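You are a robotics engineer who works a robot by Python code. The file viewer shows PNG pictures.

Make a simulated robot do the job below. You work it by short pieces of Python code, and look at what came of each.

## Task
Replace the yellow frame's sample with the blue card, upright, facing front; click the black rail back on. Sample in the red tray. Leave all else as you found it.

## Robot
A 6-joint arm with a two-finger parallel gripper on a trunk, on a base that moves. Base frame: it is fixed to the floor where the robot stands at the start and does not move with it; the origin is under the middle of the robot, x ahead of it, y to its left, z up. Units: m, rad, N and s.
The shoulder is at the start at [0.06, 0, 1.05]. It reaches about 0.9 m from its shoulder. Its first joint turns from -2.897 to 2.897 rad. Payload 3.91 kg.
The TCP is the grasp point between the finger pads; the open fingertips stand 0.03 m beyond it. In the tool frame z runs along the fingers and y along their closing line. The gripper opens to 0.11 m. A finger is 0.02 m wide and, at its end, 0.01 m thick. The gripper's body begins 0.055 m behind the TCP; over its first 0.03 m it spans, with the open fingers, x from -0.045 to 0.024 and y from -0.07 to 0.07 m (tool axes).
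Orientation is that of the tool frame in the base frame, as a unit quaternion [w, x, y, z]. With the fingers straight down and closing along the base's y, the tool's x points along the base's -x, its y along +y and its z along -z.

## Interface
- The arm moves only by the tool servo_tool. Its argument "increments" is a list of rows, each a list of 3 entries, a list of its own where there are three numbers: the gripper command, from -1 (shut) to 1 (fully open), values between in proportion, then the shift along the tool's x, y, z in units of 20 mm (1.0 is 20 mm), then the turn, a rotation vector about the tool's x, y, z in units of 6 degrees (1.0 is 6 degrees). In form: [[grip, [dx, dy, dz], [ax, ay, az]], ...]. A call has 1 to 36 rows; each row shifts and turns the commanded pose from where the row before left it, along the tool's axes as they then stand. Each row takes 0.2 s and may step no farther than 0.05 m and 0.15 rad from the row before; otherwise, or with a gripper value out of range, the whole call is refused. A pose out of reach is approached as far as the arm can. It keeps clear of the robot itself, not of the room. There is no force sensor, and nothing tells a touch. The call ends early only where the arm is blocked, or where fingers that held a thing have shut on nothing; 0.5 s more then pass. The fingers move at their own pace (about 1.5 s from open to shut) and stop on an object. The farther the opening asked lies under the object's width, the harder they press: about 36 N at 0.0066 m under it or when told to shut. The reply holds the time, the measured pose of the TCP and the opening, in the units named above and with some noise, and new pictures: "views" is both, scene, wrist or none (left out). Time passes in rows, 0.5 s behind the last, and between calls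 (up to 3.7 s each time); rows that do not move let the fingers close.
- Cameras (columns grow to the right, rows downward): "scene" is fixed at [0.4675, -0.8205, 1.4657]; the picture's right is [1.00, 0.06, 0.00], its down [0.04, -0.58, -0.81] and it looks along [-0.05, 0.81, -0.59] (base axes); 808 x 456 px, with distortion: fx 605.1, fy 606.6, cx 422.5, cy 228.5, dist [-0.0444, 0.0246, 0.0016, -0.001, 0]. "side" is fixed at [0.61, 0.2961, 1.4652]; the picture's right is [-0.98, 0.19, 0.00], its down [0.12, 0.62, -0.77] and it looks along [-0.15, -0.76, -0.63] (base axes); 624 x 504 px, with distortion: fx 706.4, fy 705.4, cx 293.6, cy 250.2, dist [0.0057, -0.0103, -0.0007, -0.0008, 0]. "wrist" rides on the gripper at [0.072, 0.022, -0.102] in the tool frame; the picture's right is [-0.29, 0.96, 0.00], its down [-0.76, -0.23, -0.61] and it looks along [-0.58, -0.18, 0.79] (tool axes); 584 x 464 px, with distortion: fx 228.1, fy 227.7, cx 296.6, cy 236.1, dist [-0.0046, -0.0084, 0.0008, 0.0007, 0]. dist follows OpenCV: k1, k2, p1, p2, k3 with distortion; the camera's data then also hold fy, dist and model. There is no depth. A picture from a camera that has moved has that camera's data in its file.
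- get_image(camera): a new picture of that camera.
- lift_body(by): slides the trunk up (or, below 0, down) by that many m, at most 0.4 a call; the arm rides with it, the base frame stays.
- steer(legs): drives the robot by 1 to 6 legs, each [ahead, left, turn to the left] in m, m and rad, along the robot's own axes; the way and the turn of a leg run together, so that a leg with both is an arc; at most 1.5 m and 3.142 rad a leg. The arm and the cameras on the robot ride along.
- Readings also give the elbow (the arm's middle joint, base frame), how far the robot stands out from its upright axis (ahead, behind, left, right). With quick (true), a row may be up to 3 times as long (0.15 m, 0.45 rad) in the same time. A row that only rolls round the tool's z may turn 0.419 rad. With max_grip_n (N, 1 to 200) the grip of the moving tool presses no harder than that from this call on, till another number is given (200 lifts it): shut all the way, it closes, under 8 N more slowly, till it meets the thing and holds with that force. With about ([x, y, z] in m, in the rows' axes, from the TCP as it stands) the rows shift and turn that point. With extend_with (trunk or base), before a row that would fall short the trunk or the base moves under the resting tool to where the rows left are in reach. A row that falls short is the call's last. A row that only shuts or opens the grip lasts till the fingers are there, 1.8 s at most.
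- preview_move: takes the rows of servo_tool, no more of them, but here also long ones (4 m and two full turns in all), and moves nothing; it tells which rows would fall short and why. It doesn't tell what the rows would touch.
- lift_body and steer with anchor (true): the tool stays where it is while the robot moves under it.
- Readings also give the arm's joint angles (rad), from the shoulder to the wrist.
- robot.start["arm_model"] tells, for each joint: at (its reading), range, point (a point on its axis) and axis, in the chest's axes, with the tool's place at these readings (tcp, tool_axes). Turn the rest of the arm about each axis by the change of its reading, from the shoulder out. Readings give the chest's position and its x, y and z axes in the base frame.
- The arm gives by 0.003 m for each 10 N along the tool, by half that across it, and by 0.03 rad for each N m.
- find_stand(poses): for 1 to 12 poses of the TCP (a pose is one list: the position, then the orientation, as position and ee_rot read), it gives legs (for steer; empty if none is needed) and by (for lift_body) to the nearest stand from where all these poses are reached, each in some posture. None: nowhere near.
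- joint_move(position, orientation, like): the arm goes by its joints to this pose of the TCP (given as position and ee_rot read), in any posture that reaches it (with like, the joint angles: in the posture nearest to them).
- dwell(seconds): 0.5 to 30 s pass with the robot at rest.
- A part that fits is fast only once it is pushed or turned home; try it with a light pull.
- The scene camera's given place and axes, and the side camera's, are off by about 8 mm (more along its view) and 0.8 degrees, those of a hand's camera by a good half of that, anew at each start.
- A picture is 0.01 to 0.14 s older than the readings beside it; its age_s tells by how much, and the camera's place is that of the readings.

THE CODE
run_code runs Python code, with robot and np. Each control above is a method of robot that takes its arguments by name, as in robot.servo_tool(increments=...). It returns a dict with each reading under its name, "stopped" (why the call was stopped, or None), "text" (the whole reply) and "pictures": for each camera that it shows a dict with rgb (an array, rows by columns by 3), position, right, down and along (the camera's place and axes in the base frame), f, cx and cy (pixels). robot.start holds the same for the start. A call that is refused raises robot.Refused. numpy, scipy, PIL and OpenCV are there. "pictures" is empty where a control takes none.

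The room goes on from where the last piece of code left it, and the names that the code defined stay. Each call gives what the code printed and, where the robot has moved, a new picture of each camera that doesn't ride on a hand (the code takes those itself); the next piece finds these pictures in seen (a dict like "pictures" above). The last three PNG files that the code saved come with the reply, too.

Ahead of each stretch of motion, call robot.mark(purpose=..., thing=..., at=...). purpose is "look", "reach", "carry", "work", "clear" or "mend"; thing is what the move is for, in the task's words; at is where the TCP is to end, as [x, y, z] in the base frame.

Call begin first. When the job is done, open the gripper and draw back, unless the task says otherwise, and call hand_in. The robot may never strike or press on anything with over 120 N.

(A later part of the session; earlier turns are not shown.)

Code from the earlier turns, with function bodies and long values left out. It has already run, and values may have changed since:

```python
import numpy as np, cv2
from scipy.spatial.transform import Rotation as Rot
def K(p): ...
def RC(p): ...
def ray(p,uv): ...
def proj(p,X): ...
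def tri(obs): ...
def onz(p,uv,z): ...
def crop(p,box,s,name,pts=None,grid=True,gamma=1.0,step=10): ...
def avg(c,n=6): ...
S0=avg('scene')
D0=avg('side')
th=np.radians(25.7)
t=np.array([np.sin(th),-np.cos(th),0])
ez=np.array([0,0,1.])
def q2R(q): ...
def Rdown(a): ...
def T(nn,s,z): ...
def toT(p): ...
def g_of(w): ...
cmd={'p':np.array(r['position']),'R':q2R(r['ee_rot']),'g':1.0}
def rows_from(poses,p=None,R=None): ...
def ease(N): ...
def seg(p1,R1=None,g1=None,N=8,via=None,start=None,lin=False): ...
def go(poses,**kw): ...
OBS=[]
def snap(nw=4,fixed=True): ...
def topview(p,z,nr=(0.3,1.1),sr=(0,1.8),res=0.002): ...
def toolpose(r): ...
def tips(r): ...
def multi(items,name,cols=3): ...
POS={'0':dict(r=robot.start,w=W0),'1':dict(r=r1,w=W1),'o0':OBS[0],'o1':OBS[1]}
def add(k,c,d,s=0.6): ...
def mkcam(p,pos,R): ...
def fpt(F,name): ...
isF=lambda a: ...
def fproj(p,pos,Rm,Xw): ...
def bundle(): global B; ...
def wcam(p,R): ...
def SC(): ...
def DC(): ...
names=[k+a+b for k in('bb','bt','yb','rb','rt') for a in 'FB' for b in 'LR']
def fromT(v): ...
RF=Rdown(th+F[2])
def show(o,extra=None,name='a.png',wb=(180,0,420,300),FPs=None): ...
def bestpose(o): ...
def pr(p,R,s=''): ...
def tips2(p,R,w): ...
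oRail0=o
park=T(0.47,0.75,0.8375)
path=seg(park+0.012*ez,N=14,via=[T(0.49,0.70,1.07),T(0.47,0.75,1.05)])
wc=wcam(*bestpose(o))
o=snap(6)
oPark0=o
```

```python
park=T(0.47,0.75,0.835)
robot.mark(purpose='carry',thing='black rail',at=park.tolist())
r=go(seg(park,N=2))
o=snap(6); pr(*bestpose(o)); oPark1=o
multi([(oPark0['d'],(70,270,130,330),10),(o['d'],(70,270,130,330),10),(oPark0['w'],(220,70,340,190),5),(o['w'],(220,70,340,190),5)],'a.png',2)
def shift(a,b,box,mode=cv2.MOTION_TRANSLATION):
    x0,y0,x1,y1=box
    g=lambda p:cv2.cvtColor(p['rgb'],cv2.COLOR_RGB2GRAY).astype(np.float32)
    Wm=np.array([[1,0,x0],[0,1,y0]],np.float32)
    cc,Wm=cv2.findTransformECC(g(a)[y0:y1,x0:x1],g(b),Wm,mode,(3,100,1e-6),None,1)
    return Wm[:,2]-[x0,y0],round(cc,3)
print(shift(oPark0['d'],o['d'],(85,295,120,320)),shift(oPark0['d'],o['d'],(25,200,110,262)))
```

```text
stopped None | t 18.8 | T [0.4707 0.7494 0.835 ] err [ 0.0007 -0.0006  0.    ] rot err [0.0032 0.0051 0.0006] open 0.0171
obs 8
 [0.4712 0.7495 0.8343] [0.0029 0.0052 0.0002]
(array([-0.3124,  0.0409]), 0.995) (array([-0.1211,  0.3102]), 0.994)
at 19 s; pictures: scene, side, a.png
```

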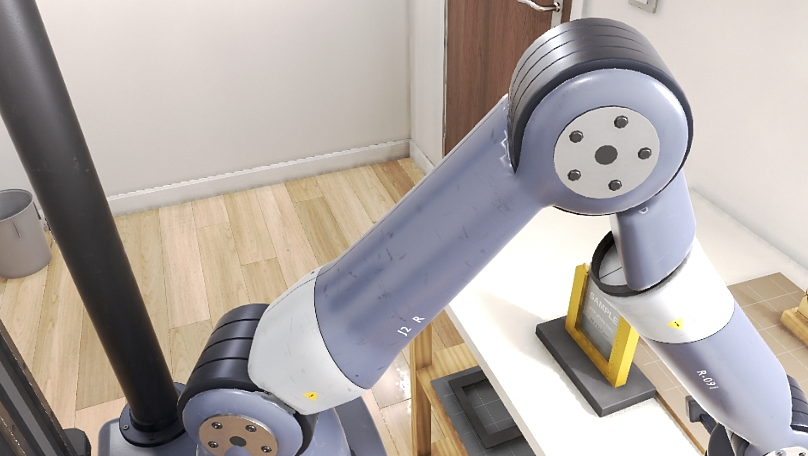

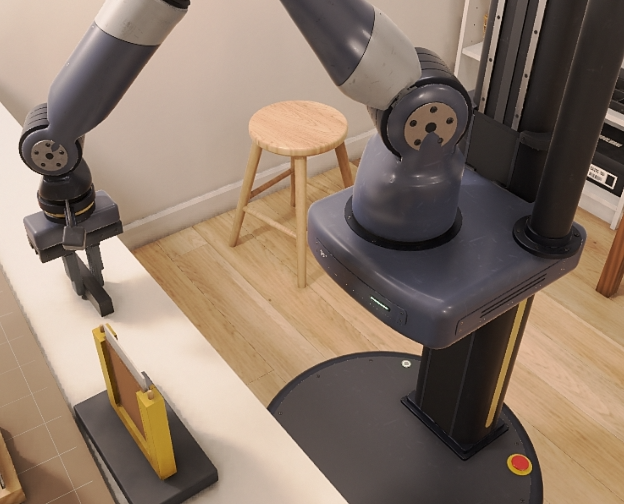

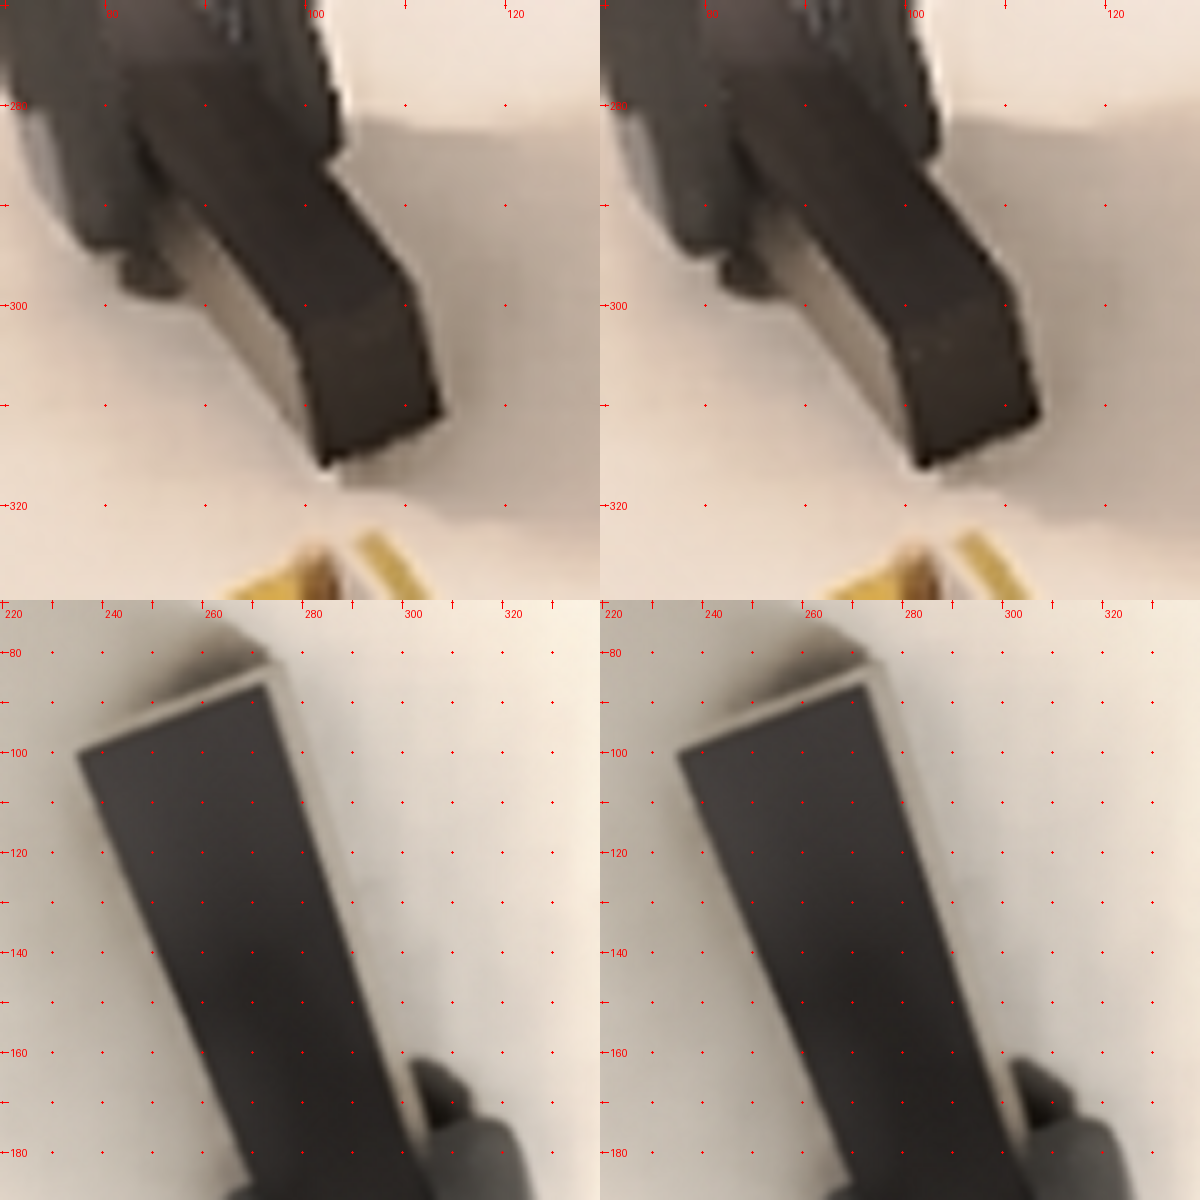

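```python
robot.mark(purpose='clear',thing='black rail',at=(park+0.04*ez).tolist())
r=go([(cmd['p'],cmd['R'],g_of(0.032))])
oPark2=snap(4)
pS=T(0.5283,0.4697,0.975)
robot.mark(purpose='reach',thing='sample',at=pS.tolist())
up=[(park+0.008*ez,RF,g_of(.032)),(park+0.028*ez,RF,g_of(.032))]
path=up+seg(pS+0.03*ez,RF,g_of(0.026),N=14,via=[T(0.47,0.75,1.02),T(0.52,0.56,1.08),T(0.5283,0.4697,1.06)],start=up[-1],lin=True)
print(np.array([toT(p[0]) for p in path]), np.linalg.norm(np.diff([p[0] for p in path],axis=0),axis=1))
r=go(path)
o=snap(6); pr(*bestpose(o))
crop(o['w'],(220,50,350,260),6,'w.png')
multi([(oPark1['w'],(190,50,400,290),3),(oPark2['w'],(190,50,400,290),3)],'a.png',2)
```

```text
stopped None | t 19.4 | T [0.4705 0.7484 0.8319] err [ 0.0005 -0.0016 -0.0031] rot err [0.0032 0.0051 0.0006] open 0.0322
obs 9
[[0.47   0.75   0.843 ]
 [0.47   0.75   0.863 ]
 [0.4714 0.7446 0.9049]
 [0.4751 0.73   0.941 ]
 [0.4804 0.7084 0.9716]
 [0.4868 0.682  0.9967]
 [0.4936 0.6525 1.0166]
 [0.5004 0.6217 1.0315]
 [0.507  0.5912 1.0417]
 [0.5129 0.5621 1.0475]
 [0.5179 0.5357 1.049 ]
 [0.522  0.5128 1.0467]
 [0.525  0.4943 1.0408]
 [0.5269 0.4807 1.0316]
 [0.528  0.4725 1.0196]
 [0.5283 0.4697 1.005 ]] [0.02   0.0423 0.0392 0.0378 0.037  0.0362 0.0349 0.0329 0.0302 0.027  0.0233 0.0196 0.0165 0.0147 0.0148]
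stopped None | t 23.6 | T [0.53   0.4707 1.0048] err [ 0.0017  0.001  -0.0002] rot err [0.0059 0.0057 0.0006] open 0.0262
obs 10
 [0.5304 0.4706 1.0043] [ 0.0049  0.0064 -0.0001]
at 24 s; pictures: scene, side, w.png, a.png
```

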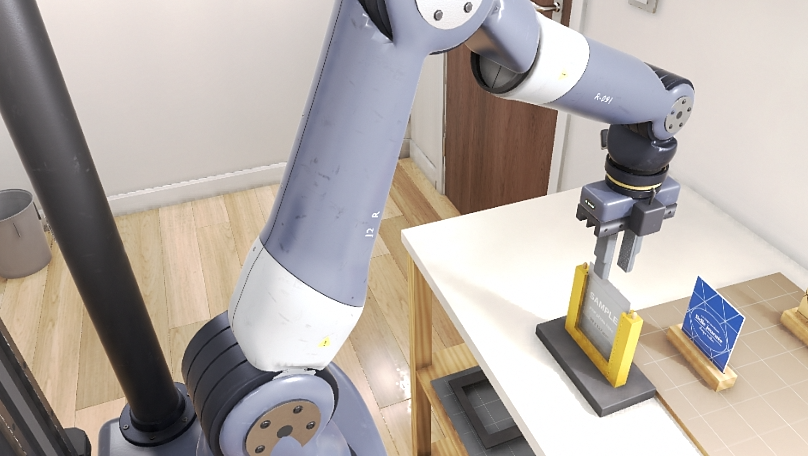

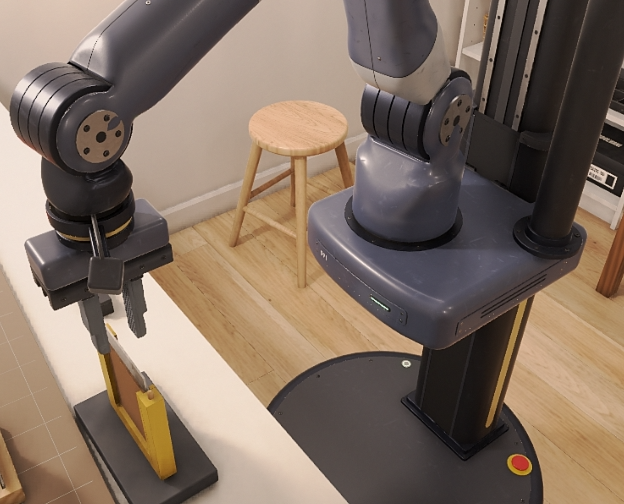

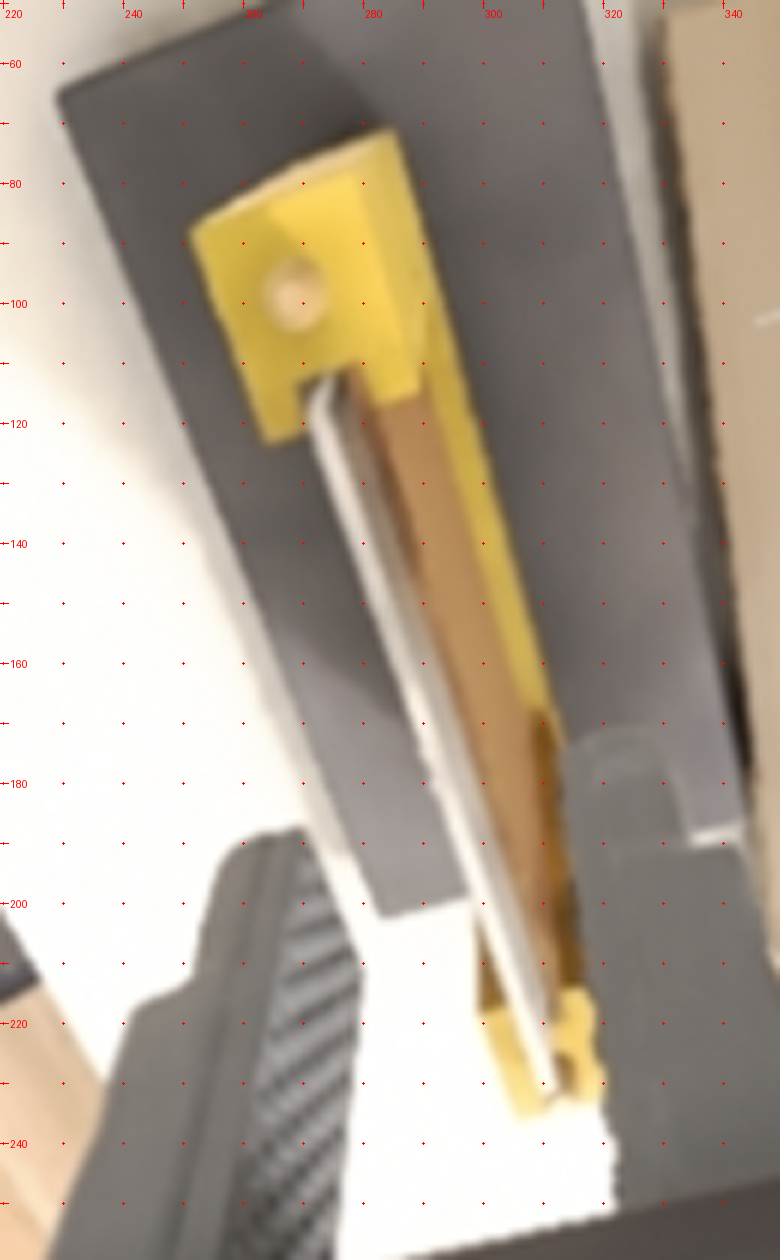

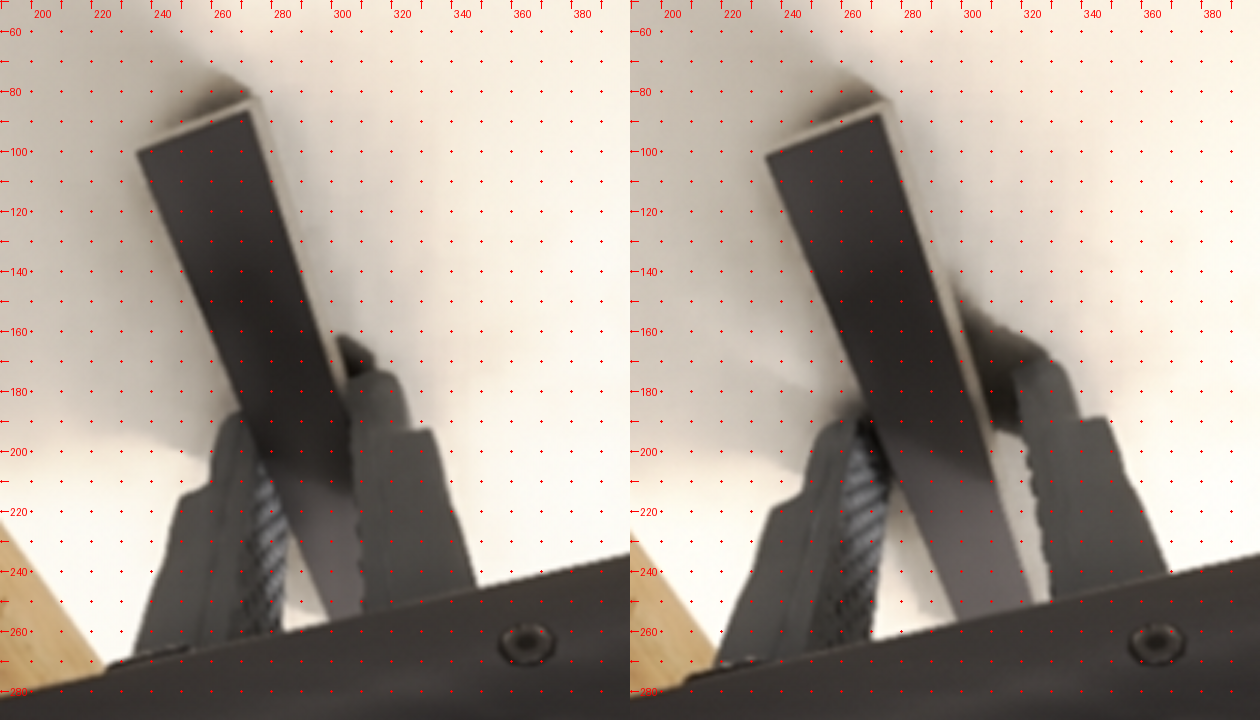

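```python
POS['o10']=OBS[10];POS['o2']=OBS[2];POS['o5']=OBS[5]
add('o10','w',{(-1,1):(270,187),(-1,-1):(280.3,210.5),(1,1):(313.5,173.5)})
add('o10','w',dict(btFL=(228.5,64.7),btFR=(282.7,202.7),ytFL=(250.7,88),ytBL=(279.3,77.7),ybBL=(285.3,70.7),ytFR=(306.3,236),pegL=(268.6,99),smL=(272.5,118),smR=(311.2,230.5)))
add('0','s',dict(pegL=(585.2,263.5),pegR=(634.5,313.5),smL=(590.1,260.9),smR=(631.1,302.1),ytFL=(575.5,265.3),ytFR=(631.4,323.7),ytBR=(643,319.8)))
add('0','d',dict(pegL=(150,392),pegR=(101,326),smL=(143.4,378.4),smR=(103.6,323.6),ytBR=(91.3,329.7),ytFR=(107,322.5),ytBL=(146.2,406.6),ytFL=(163,398)))
add('o2','w',{(-1,1):(266.3,188.5),(-1,-1):(277,212)})
add('o2','w',dict(btFL=(221.8,65.7),rtFL=(234,100.7),rtBL=(270.7,86.6),ybBL=(285,72.5),rbBL=(274.7,82.5)))
add('o5','w',dict(btFL=(233.3,63.7),btBL=(311.5,32),ytFL=(255.8,84.5),ybBL=(286,69.7)))
bundle()
wc=wcam(*B['tool']['o10']);pr(*B['tool']['o10'])
print([toT(onz(wc,uv,B['F'][5])) for uv in [(268.3,113.7),(279,109.3),(264,123.8),(282,117.7),(289.5,115)]])
FP=[fpt(B['F'],a) for a in names]
crop(OBS[10]['w'],(255,95,300,145),20,'w.png',step=5)
```

```text
rms 0.5140920613411054
cams [[ 0.0072  0.0123  0.0073  0.0039  0.0069 -0.005 ]
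 [-0.0049  0.0019  0.0008 -0.002   0.0014  0.0031]
 [-0.0054  0.0005 -0.0026  0.0016 -0.0098  0.0073]
 [ 0.0001  0.0004 -0.0001  0.0002 -0.0003  0.0008]] fing [-0.0004  0.0012  0.    ]
F [ 0.5284  0.4702 -0.0053  0.802   0.8201  0.9403  0.965   0.044   0.0841  0.0091  0.0618  0.0086  0.0617 -0.0001] 
sd [0.0003 0.0003 0.0018 0.001  0.0009 0.0007 0.0007 0.0002 0.0002 0.0001 0.0002 0.0001 0.0002 0.0003]
pose corr [[ 0.0002  0.0001 -0.0001 -0.0005 -0.0004  0.0014]
 [-0.0004 -0.0004  0.0002 -0.0004  0.0004 -0.0001]
 [-0.0003 -0.0003 -0.0003  0.0012  0.0015 -0.0008]
 [ 0.0006 -0.0005 -0.0002 -0.0004 -0.0025  0.0009]
 [-0.0011 -0.     -0.0002 -0.0015 -0.0001 -0.0003]
 [-0.0001 -0.0001  0.0003  0.0005  0.001  -0.0008]
 [ 0.001   0.0007  0.0002  0.0001 -0.0012 -0.0017]]
cBL [0.6695 0.4885 0.8331]
cBR [0.6641 0.5771 0.8326]
cTL [0.667  0.4879 0.9364]
cTR [0.6612 0.5768 0.9369]
m1 [0.8647 0.475  0.809 ]
m2 [0.812  0.4719 0.8096]
pegL [0.5286 0.4169 0.947 ]
pegR [0.5285 0.524  0.9468]
sBL [0.6874 0.479  0.8315]
sBR [0.6796 0.5887 0.8324]
sFL [0.6573 0.4767 0.8314]
sFR [0.6495 0.5864 0.8321]
smL [0.5288 0.4259 0.958 ]
smR [0.5284 0.5142 0.9578]
x1 [0.6662 0.5123 0.9085]
x2 [0.6635 0.5528 0.9086]
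 [0.529  0.4702 1.0046] [0.0046 0.0052 0.0003]
[array([0.5245, 0.4253, 0.9403]), array([0.5322, 0.425 , 0.9403]), array([0.5195, 0.4301, 0.9403]), array([0.5324, 0.4303, 0.9403]), array([0.5377, 0.4303, 0.9403])]
at 24 s; pictures: w.png
```

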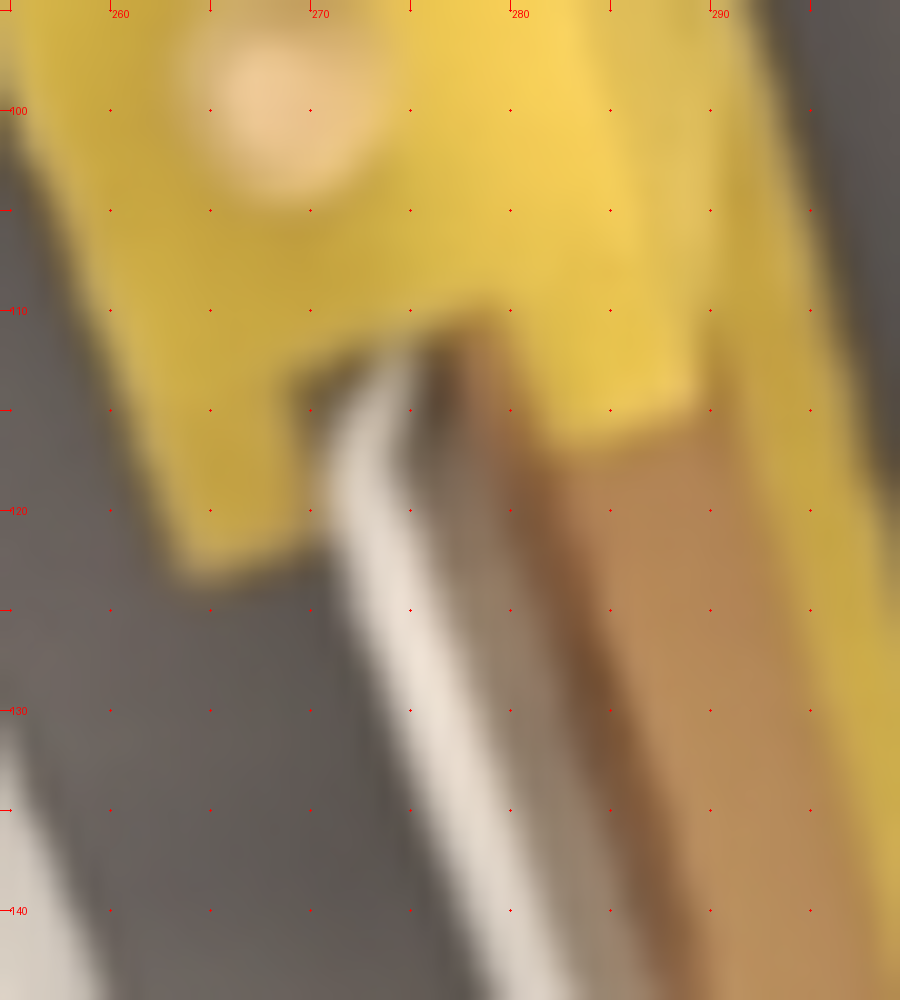

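```python
cmd['R']=Rot.from_rotvec(fromT([.0042,.0052,0]))*RF; cmd['p']=B['tool']['o10'][0].copy()
pS=T(0.5285,0.4701,0.9732)
robot.mark(purpose='reach',thing='sample',at=pS.tolist())
r=go(seg(pS,RF,g_of(0.018),N=4))
o=snap(6); pr(*bestpose(o))
crop(o['w'],(210,50,360,270),5,'w.png',pts=proj(wcam(*bestpose(o)),[fpt(B['F'],a) for a in ['btFL','btFR','ytFL','ytBL','ybBL','ytFR']]+[B['pts'][a] for a in ['smL','smR','pegL']]))
```

```text
stopped None | t 24.7 | T [0.5274 0.4694 0.9717] err [-0.0011 -0.0007 -0.0015] rot err [-0.0044  0.0004 -0.0028] open 0.0198
obs 11
 [0.5282 0.4699 0.9718] [-0.0045  0.001  -0.0016]
at 25 s; pictures: scene, side, w.png
```

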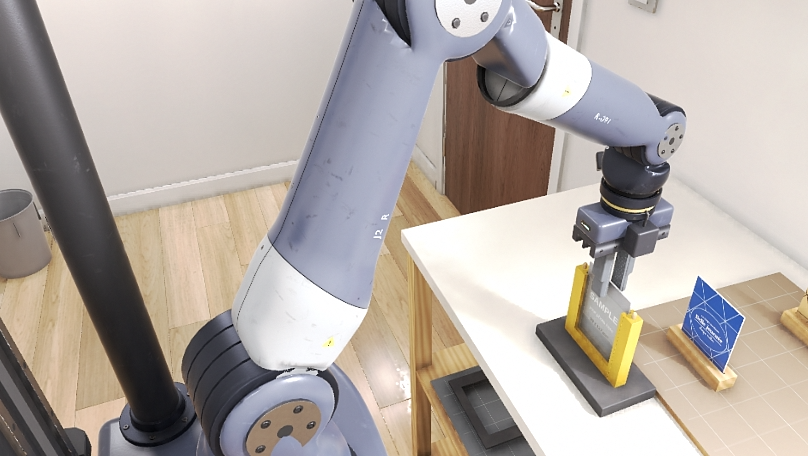

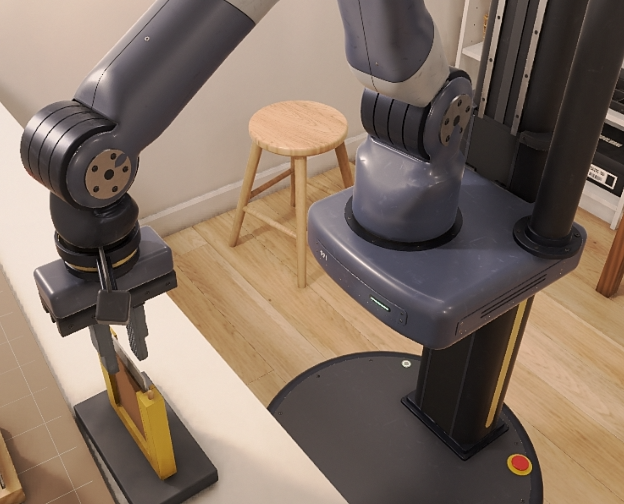

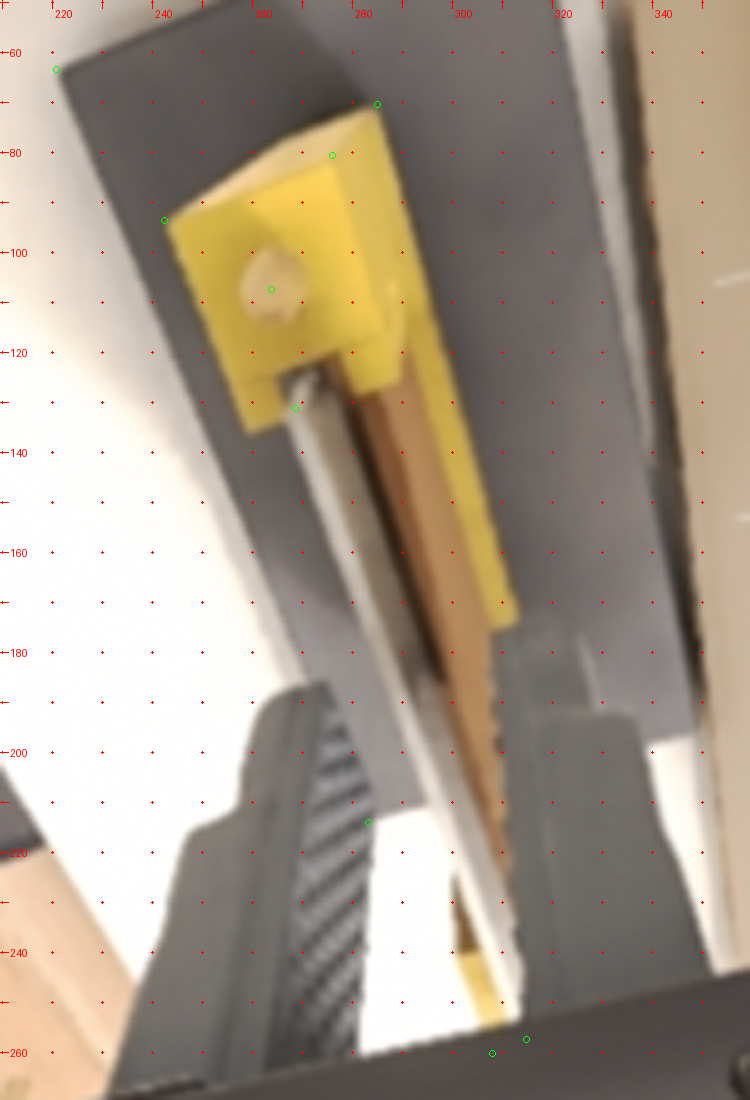

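```python
pS=pS+0.001*ez
robot.mark(purpose='reach',thing='sample',at=pS.tolist())
r=go([(pS,RF,g_of(0.014)),(pS,RF,-1.0)],max_grip_n=20)
o=snap(6); pr(*bestpose(o)); oSam0=o
crop(o['w'],(210,50,360,270),5,'w.png',pts=proj(wcam(*bestpose(o)),[fpt(B['F'],a) for a in ['btFL','btFR','ytFL','ytBL','ybBL','ytFR']]+[B['pts'][a] for a in ['smL','smR','pegL']]))
multi([(o['s'],(565,240,655,340),9,dict(gamma=1.0)),(o['d'],(85,315,175,415),9,dict(gamma=.8))],'a.png',2)
```

```text
stopped None | t 25.9 | T [0.5284 0.4687 0.9738] err [-0.0001 -0.0014 -0.0004] rot err [-0.0066 -0.003  -0.0038] open 0.0009
obs 12
 [0.5283 0.469  0.9735] [-0.0066 -0.0032 -0.0027]
at 26 s; pictures: scene, side, w.png, a.png
```

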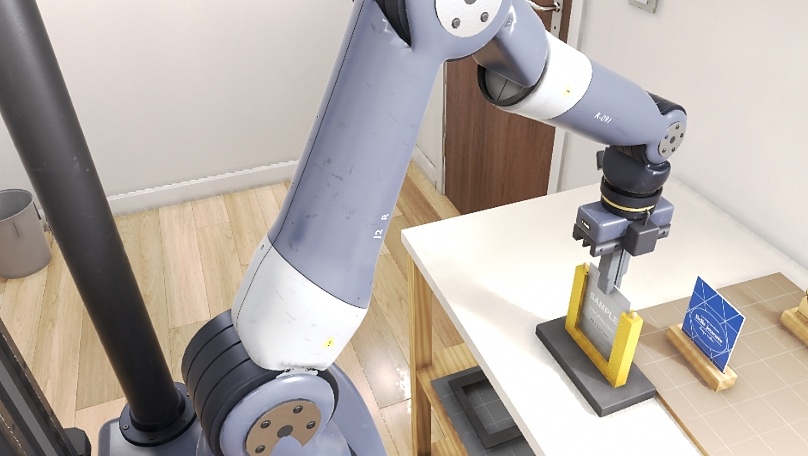

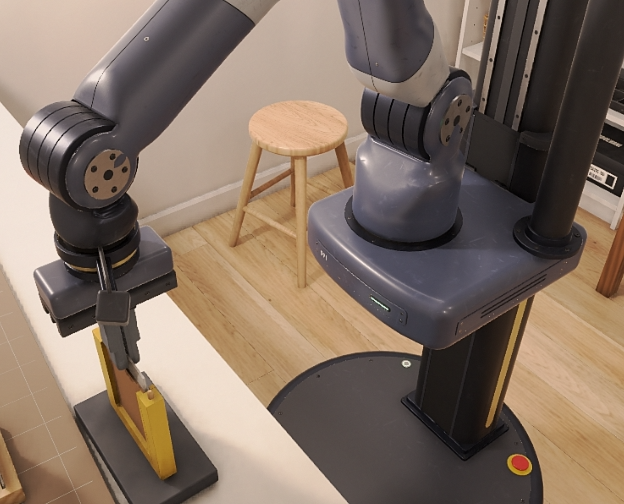

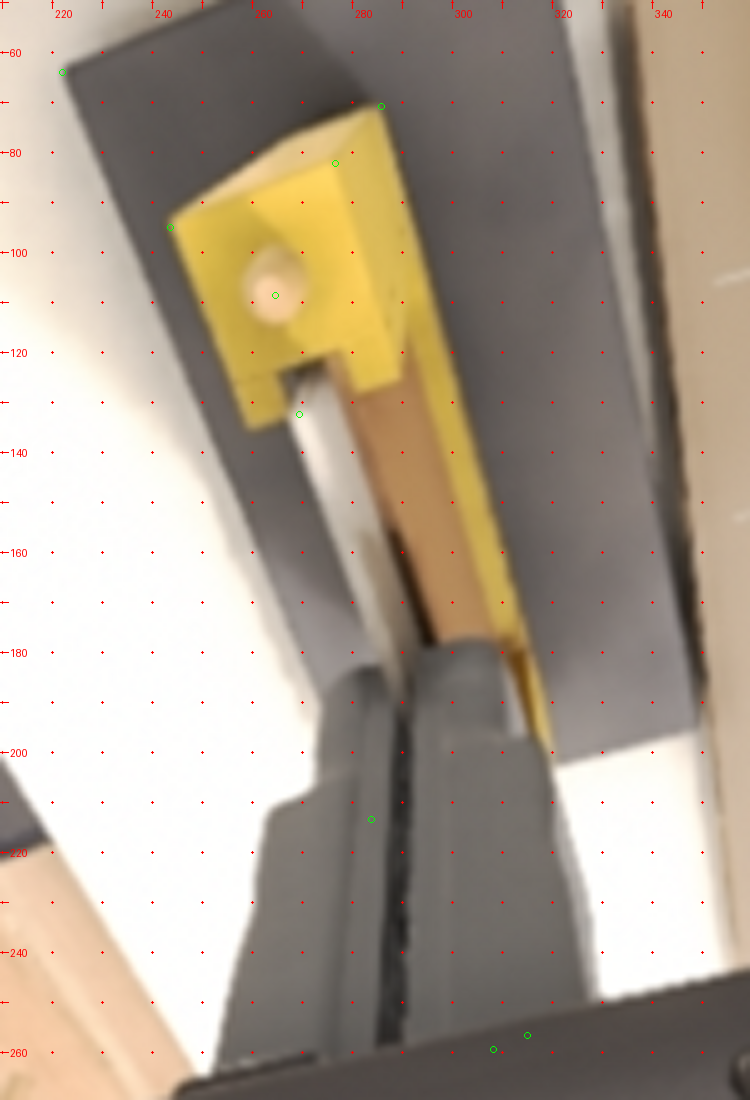

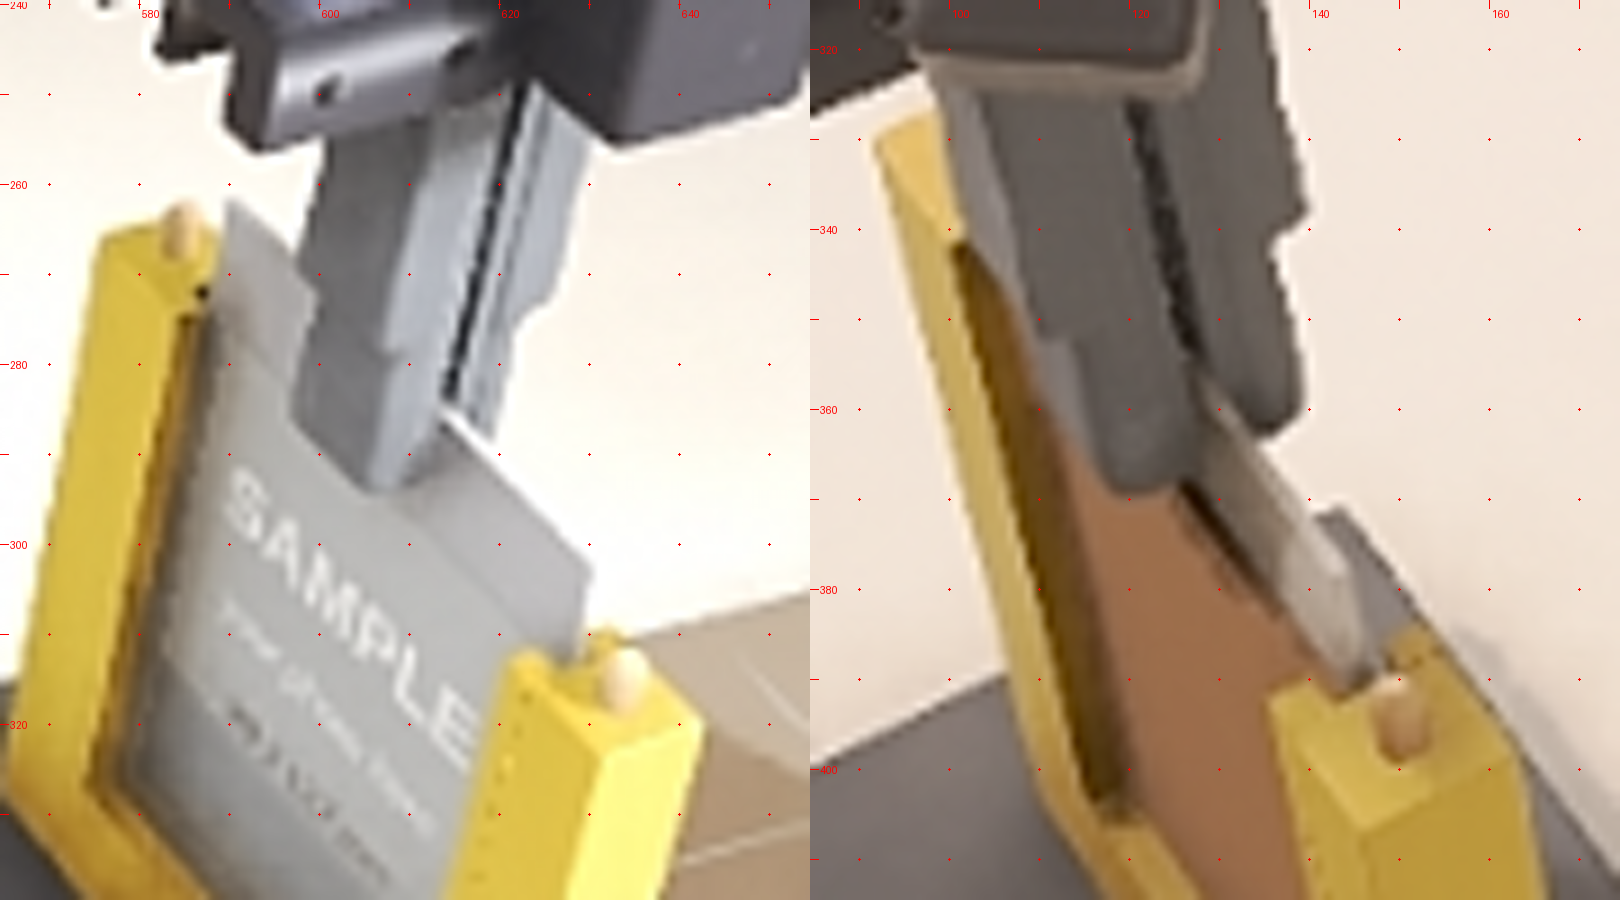

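```python
robot.mark(purpose='work',thing='sample',at=(pS+0.113*ez).tolist())
r=go(seg(pS+0.113*ez,N=12))
o=snap(6); pr(*bestpose(o)); oSam1=o
crop(o['w'],(220,40,340,200),7,'w.png',pts=proj(wcam(*bestpose(o)),[fpt(B['F'],a) for a in ['btFL','btFR','ytFL','ytBL','ybBL','ytFR']]+[B['pts'][a] for a in ['pegL']]))
multi([(o['s'],(560,180,670,340),7,dict(gamma=1.0)),(o['d'],(75,255,175,415),7,dict(gamma=.8))],'a.png',2)
print(shift(S0,o['s'],(560,360,660,425)),shift(D0,o['d'],(130,440,225,500)))
```

```text
stopped None | t 28.8 | T [0.5272 0.4699 1.0865] err [-0.0013 -0.0002 -0.0007] rot err [-0.0055 -0.0013 -0.0038] open 0.0009
obs 13
 [0.5279 0.4693 1.0872] [-0.0053 -0.0014 -0.002 ]
(array([0.1652, 0.1851]), 0.998) (array([-0.1437, -0.1769]), 0.996)
at 29 s; pictures: scene, side, w.png, a.png
```

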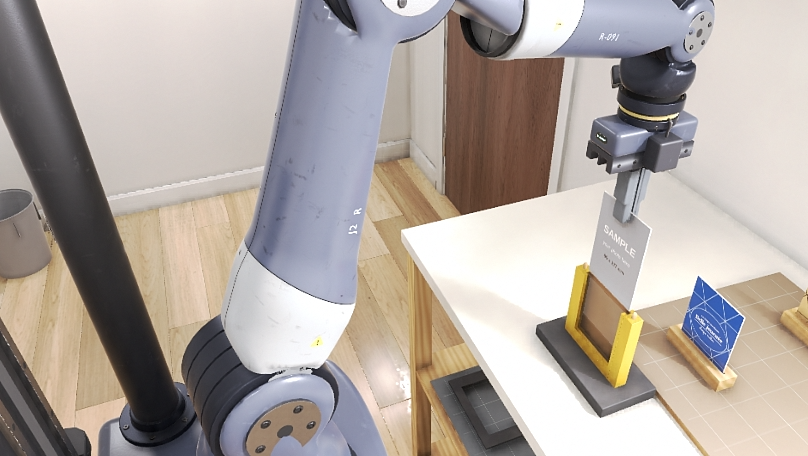

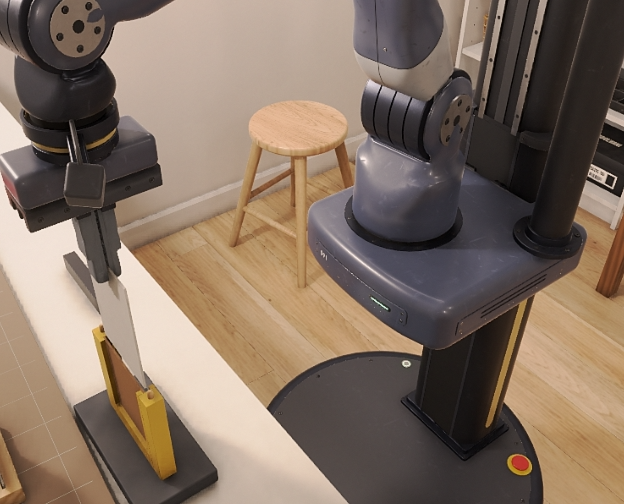

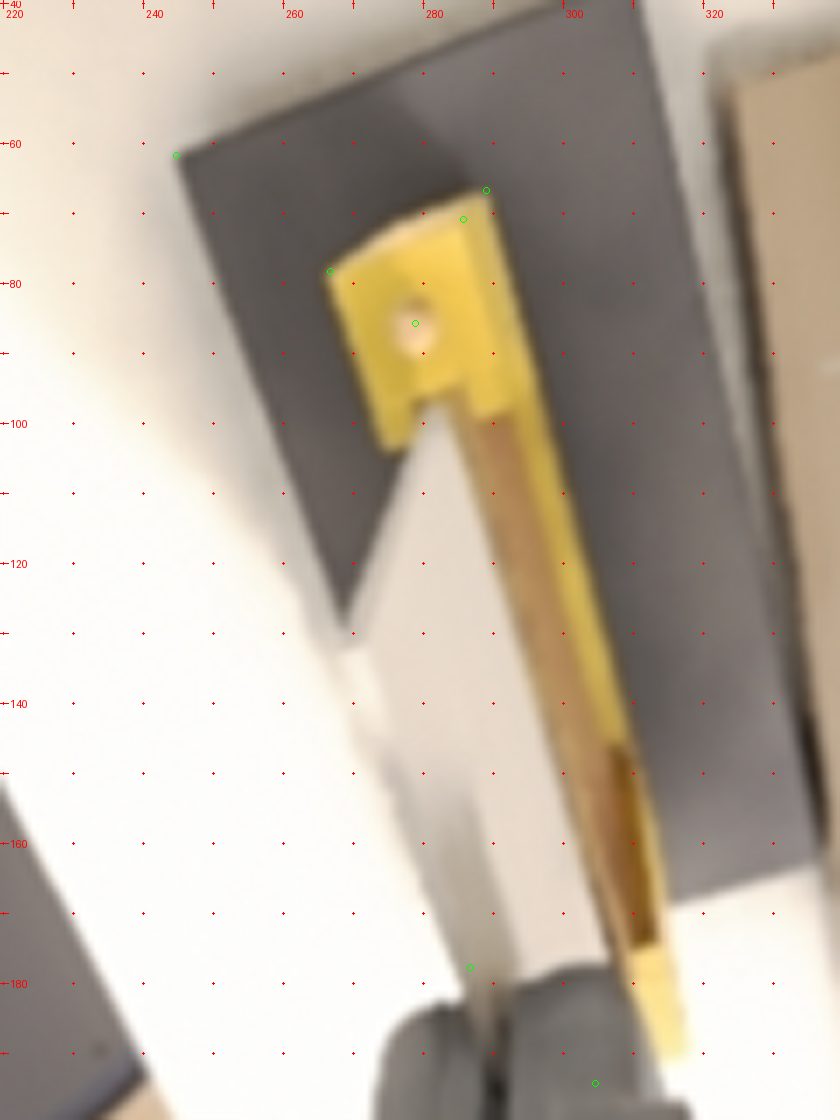

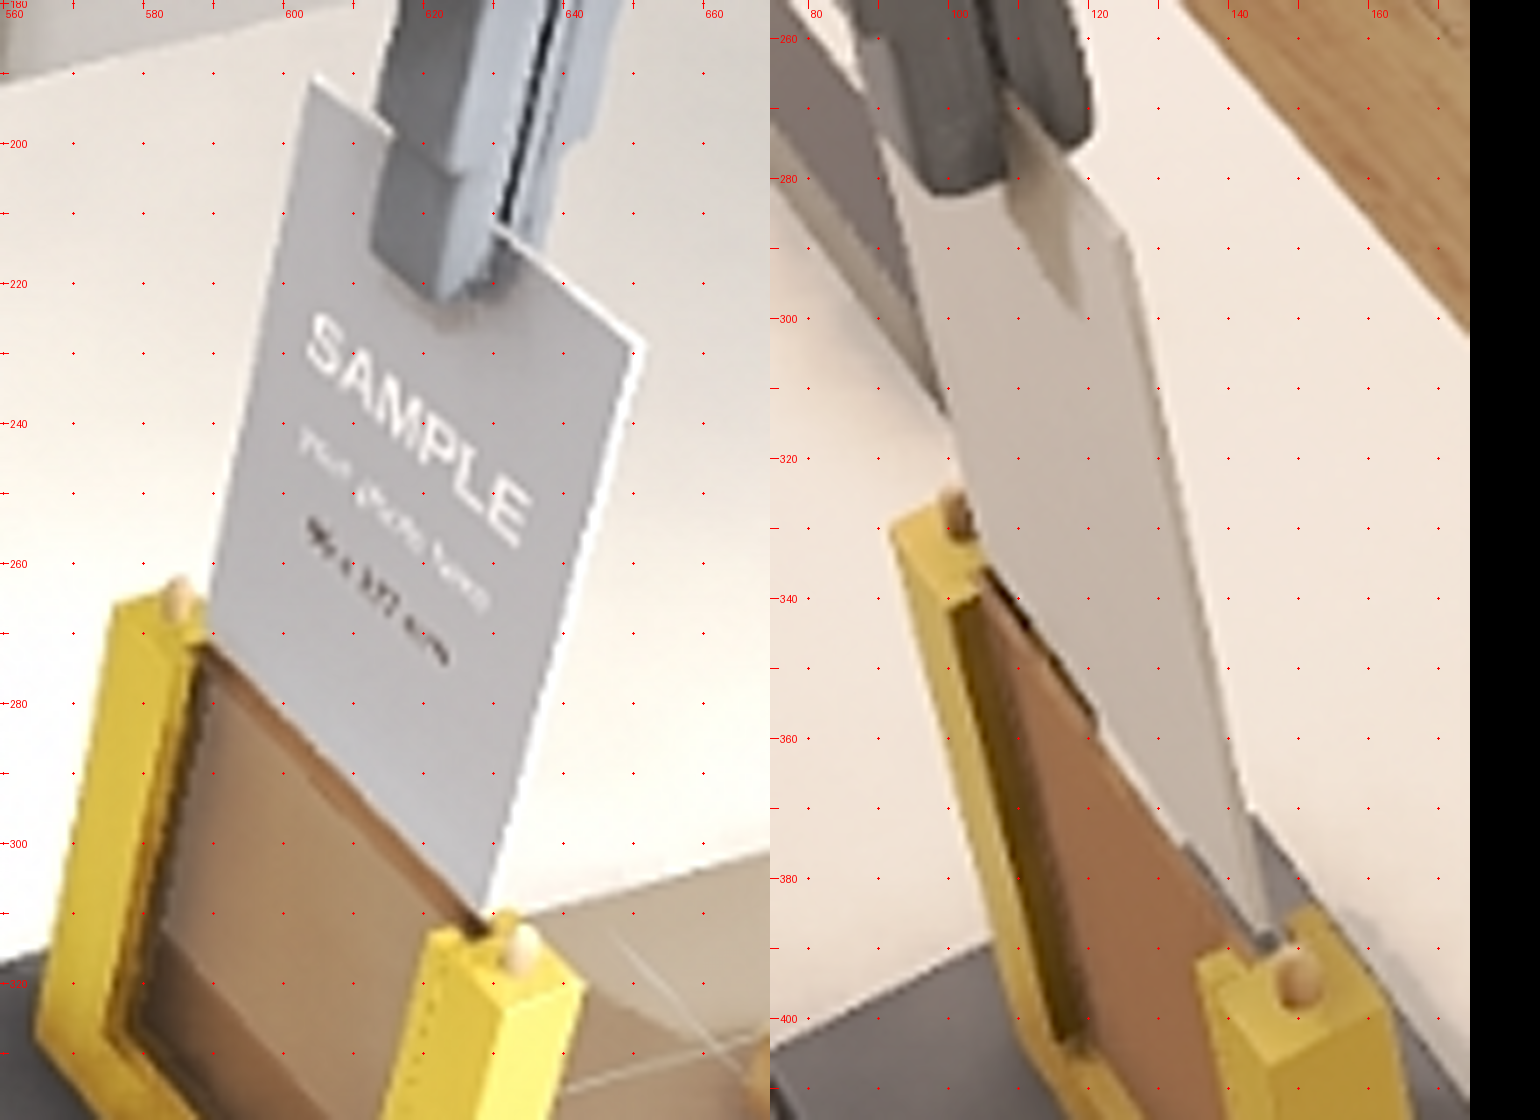

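```python
def Rtilt(alpha,yaw=0): # fingers point along n (turned by yaw), alpha below the horizontal
    return Rot.from_euler('z',yaw)*Rot.from_rotvec(t*(np.pi/2-alpha))*Rdown(th)
Ledge=np.array([0,0,0.1425])
Ra=Rtilt(np.radians(38),np.radians(-3)); print(toT(Ra.apply([0,0,1])))
pa=T(0.735,0.98,0.885)-Ra.apply(Ledge)
p0=cmd['p'].copy()
up=[(p0+0.007*ez,RF,-1),(p0+0.02*ez,RF,-1)]
path=up+seg(pa,Ra,N=18,via=[T(0.53,0.52,1.15),T(0.58,0.93,1.10)],start=up[-1])
for p,R,g in path: print(toT(p),toT(p+R.apply(Ledge)))
print(np.linalg.norm(np.diff([p[0] for p in path],axis=0),axis=1).max())
Rb=Rtilt(np.radians(30),np.radians(-3));pb=T(0.752,0.985,0.814)-Rb.apply(Ledge)
print(robot.preview_move(increments=rows_from(path+seg(pb,Rb,N=5,start=path[-1])))['text'])
```

```text
[ 0.7869  0.0412 -0.6157]
[0.5285 0.4701 1.0942] [0.5285 0.4701 0.9517]
[0.5285 0.4701 1.1072] [0.5285 0.4701 0.9647]
[0.5287 0.4746 1.1103] [0.532  0.4747 0.9678]
[0.5293 0.4831 1.114 ] [0.5372 0.4834 0.9717]
[0.5306 0.4974 1.1177] [0.5443 0.4978 0.9759]
[0.5327 0.5186 1.1207] [0.5533 0.5193 0.9797]
[0.5359 0.5475 1.1221] [0.5642 0.5485 0.9825]
[0.5403 0.5838 1.1215] [0.5768 0.5851 0.9838]
[0.5459 0.6266 1.1184] [0.5909 0.6283 0.9832]
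[0.5526 0.6742 1.1125] [0.6063 0.6763 0.9806]
[0.5602 0.7243 1.1037] [0.6226 0.7268 0.9757]
[0.5684 0.7743 1.0922] [0.6392 0.7772 0.9686]
[0.5771 0.8216 1.0783] [0.6558 0.825  0.9595]
[0.5857 0.8639 1.0624] [0.6718 0.8678 0.9489]
[0.5942 0.8997 1.0453] [0.6867 0.904  0.9371]
[0.602  0.9279 1.0278] [0.7003 0.9326 0.9247]
[0.609  0.9485 1.0107] [0.7122 0.9536 0.9126]
[0.6149 0.9621 0.9952] [0.722  0.9675 0.9014]
[0.6196 0.9701 0.9822] [0.7297 0.9758 0.8919]
[0.6229 0.9741 0.9727] [0.735 0.98  0.885]
0.05194669722633365
every row is in reach
at 29 s; pictures: scene, side
```

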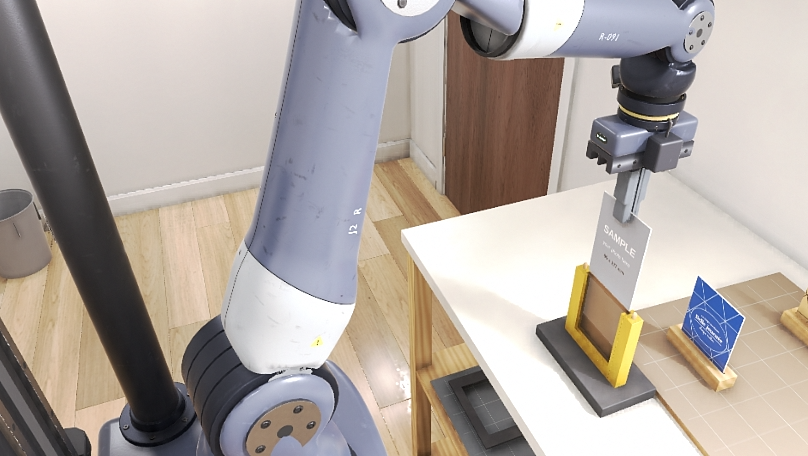

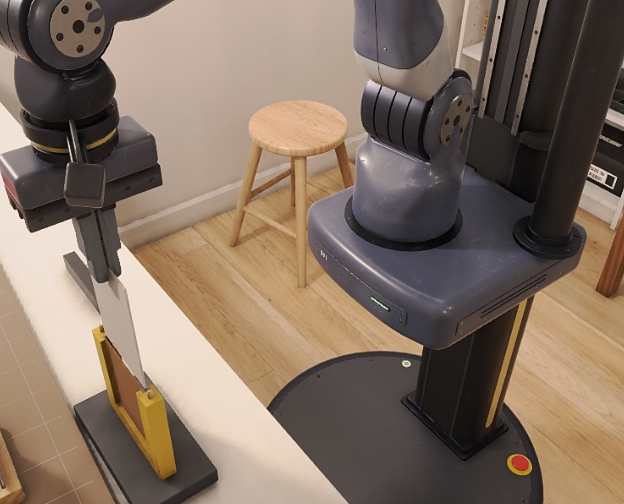

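```python
path=up+seg(pa,Ra,N=20,via=[T(0.53,0.52,1.15),T(0.58,0.93,1.10)],start=up[-1])
robot.mark(purpose='carry',thing='sample to the red tray',at=pb.tolist())
r=go(path[:16])
o=snap(6); pr(*bestpose(o)); oT0=o
crop(o['w'],(0,0,584,464),2,'w.png',grid=False)
multi([(o['s'],(565,250,655,340),10,dict(gamma=1.0)),(o['d'],(85,315,175,415),10,dict(gamma=.8))],'a.png',2)
print(r['joint angles'])
```

```text
stopped None | t 33.1 | T [0.5903 0.8841 1.0536] err [-0.0006 -0.0021  0.0014] rot err [-0.0016 -0.0029  0.0001] open 0.0009
obs 14
 [0.5899 0.8844 1.054 ] [-0.0212  0.682  -0.0328]
[0.702, 0.665, 0.0, 1.25, 0.6, 0.75, 0.557]
at 33 s; pictures: scene, side, w.png, a.png
```

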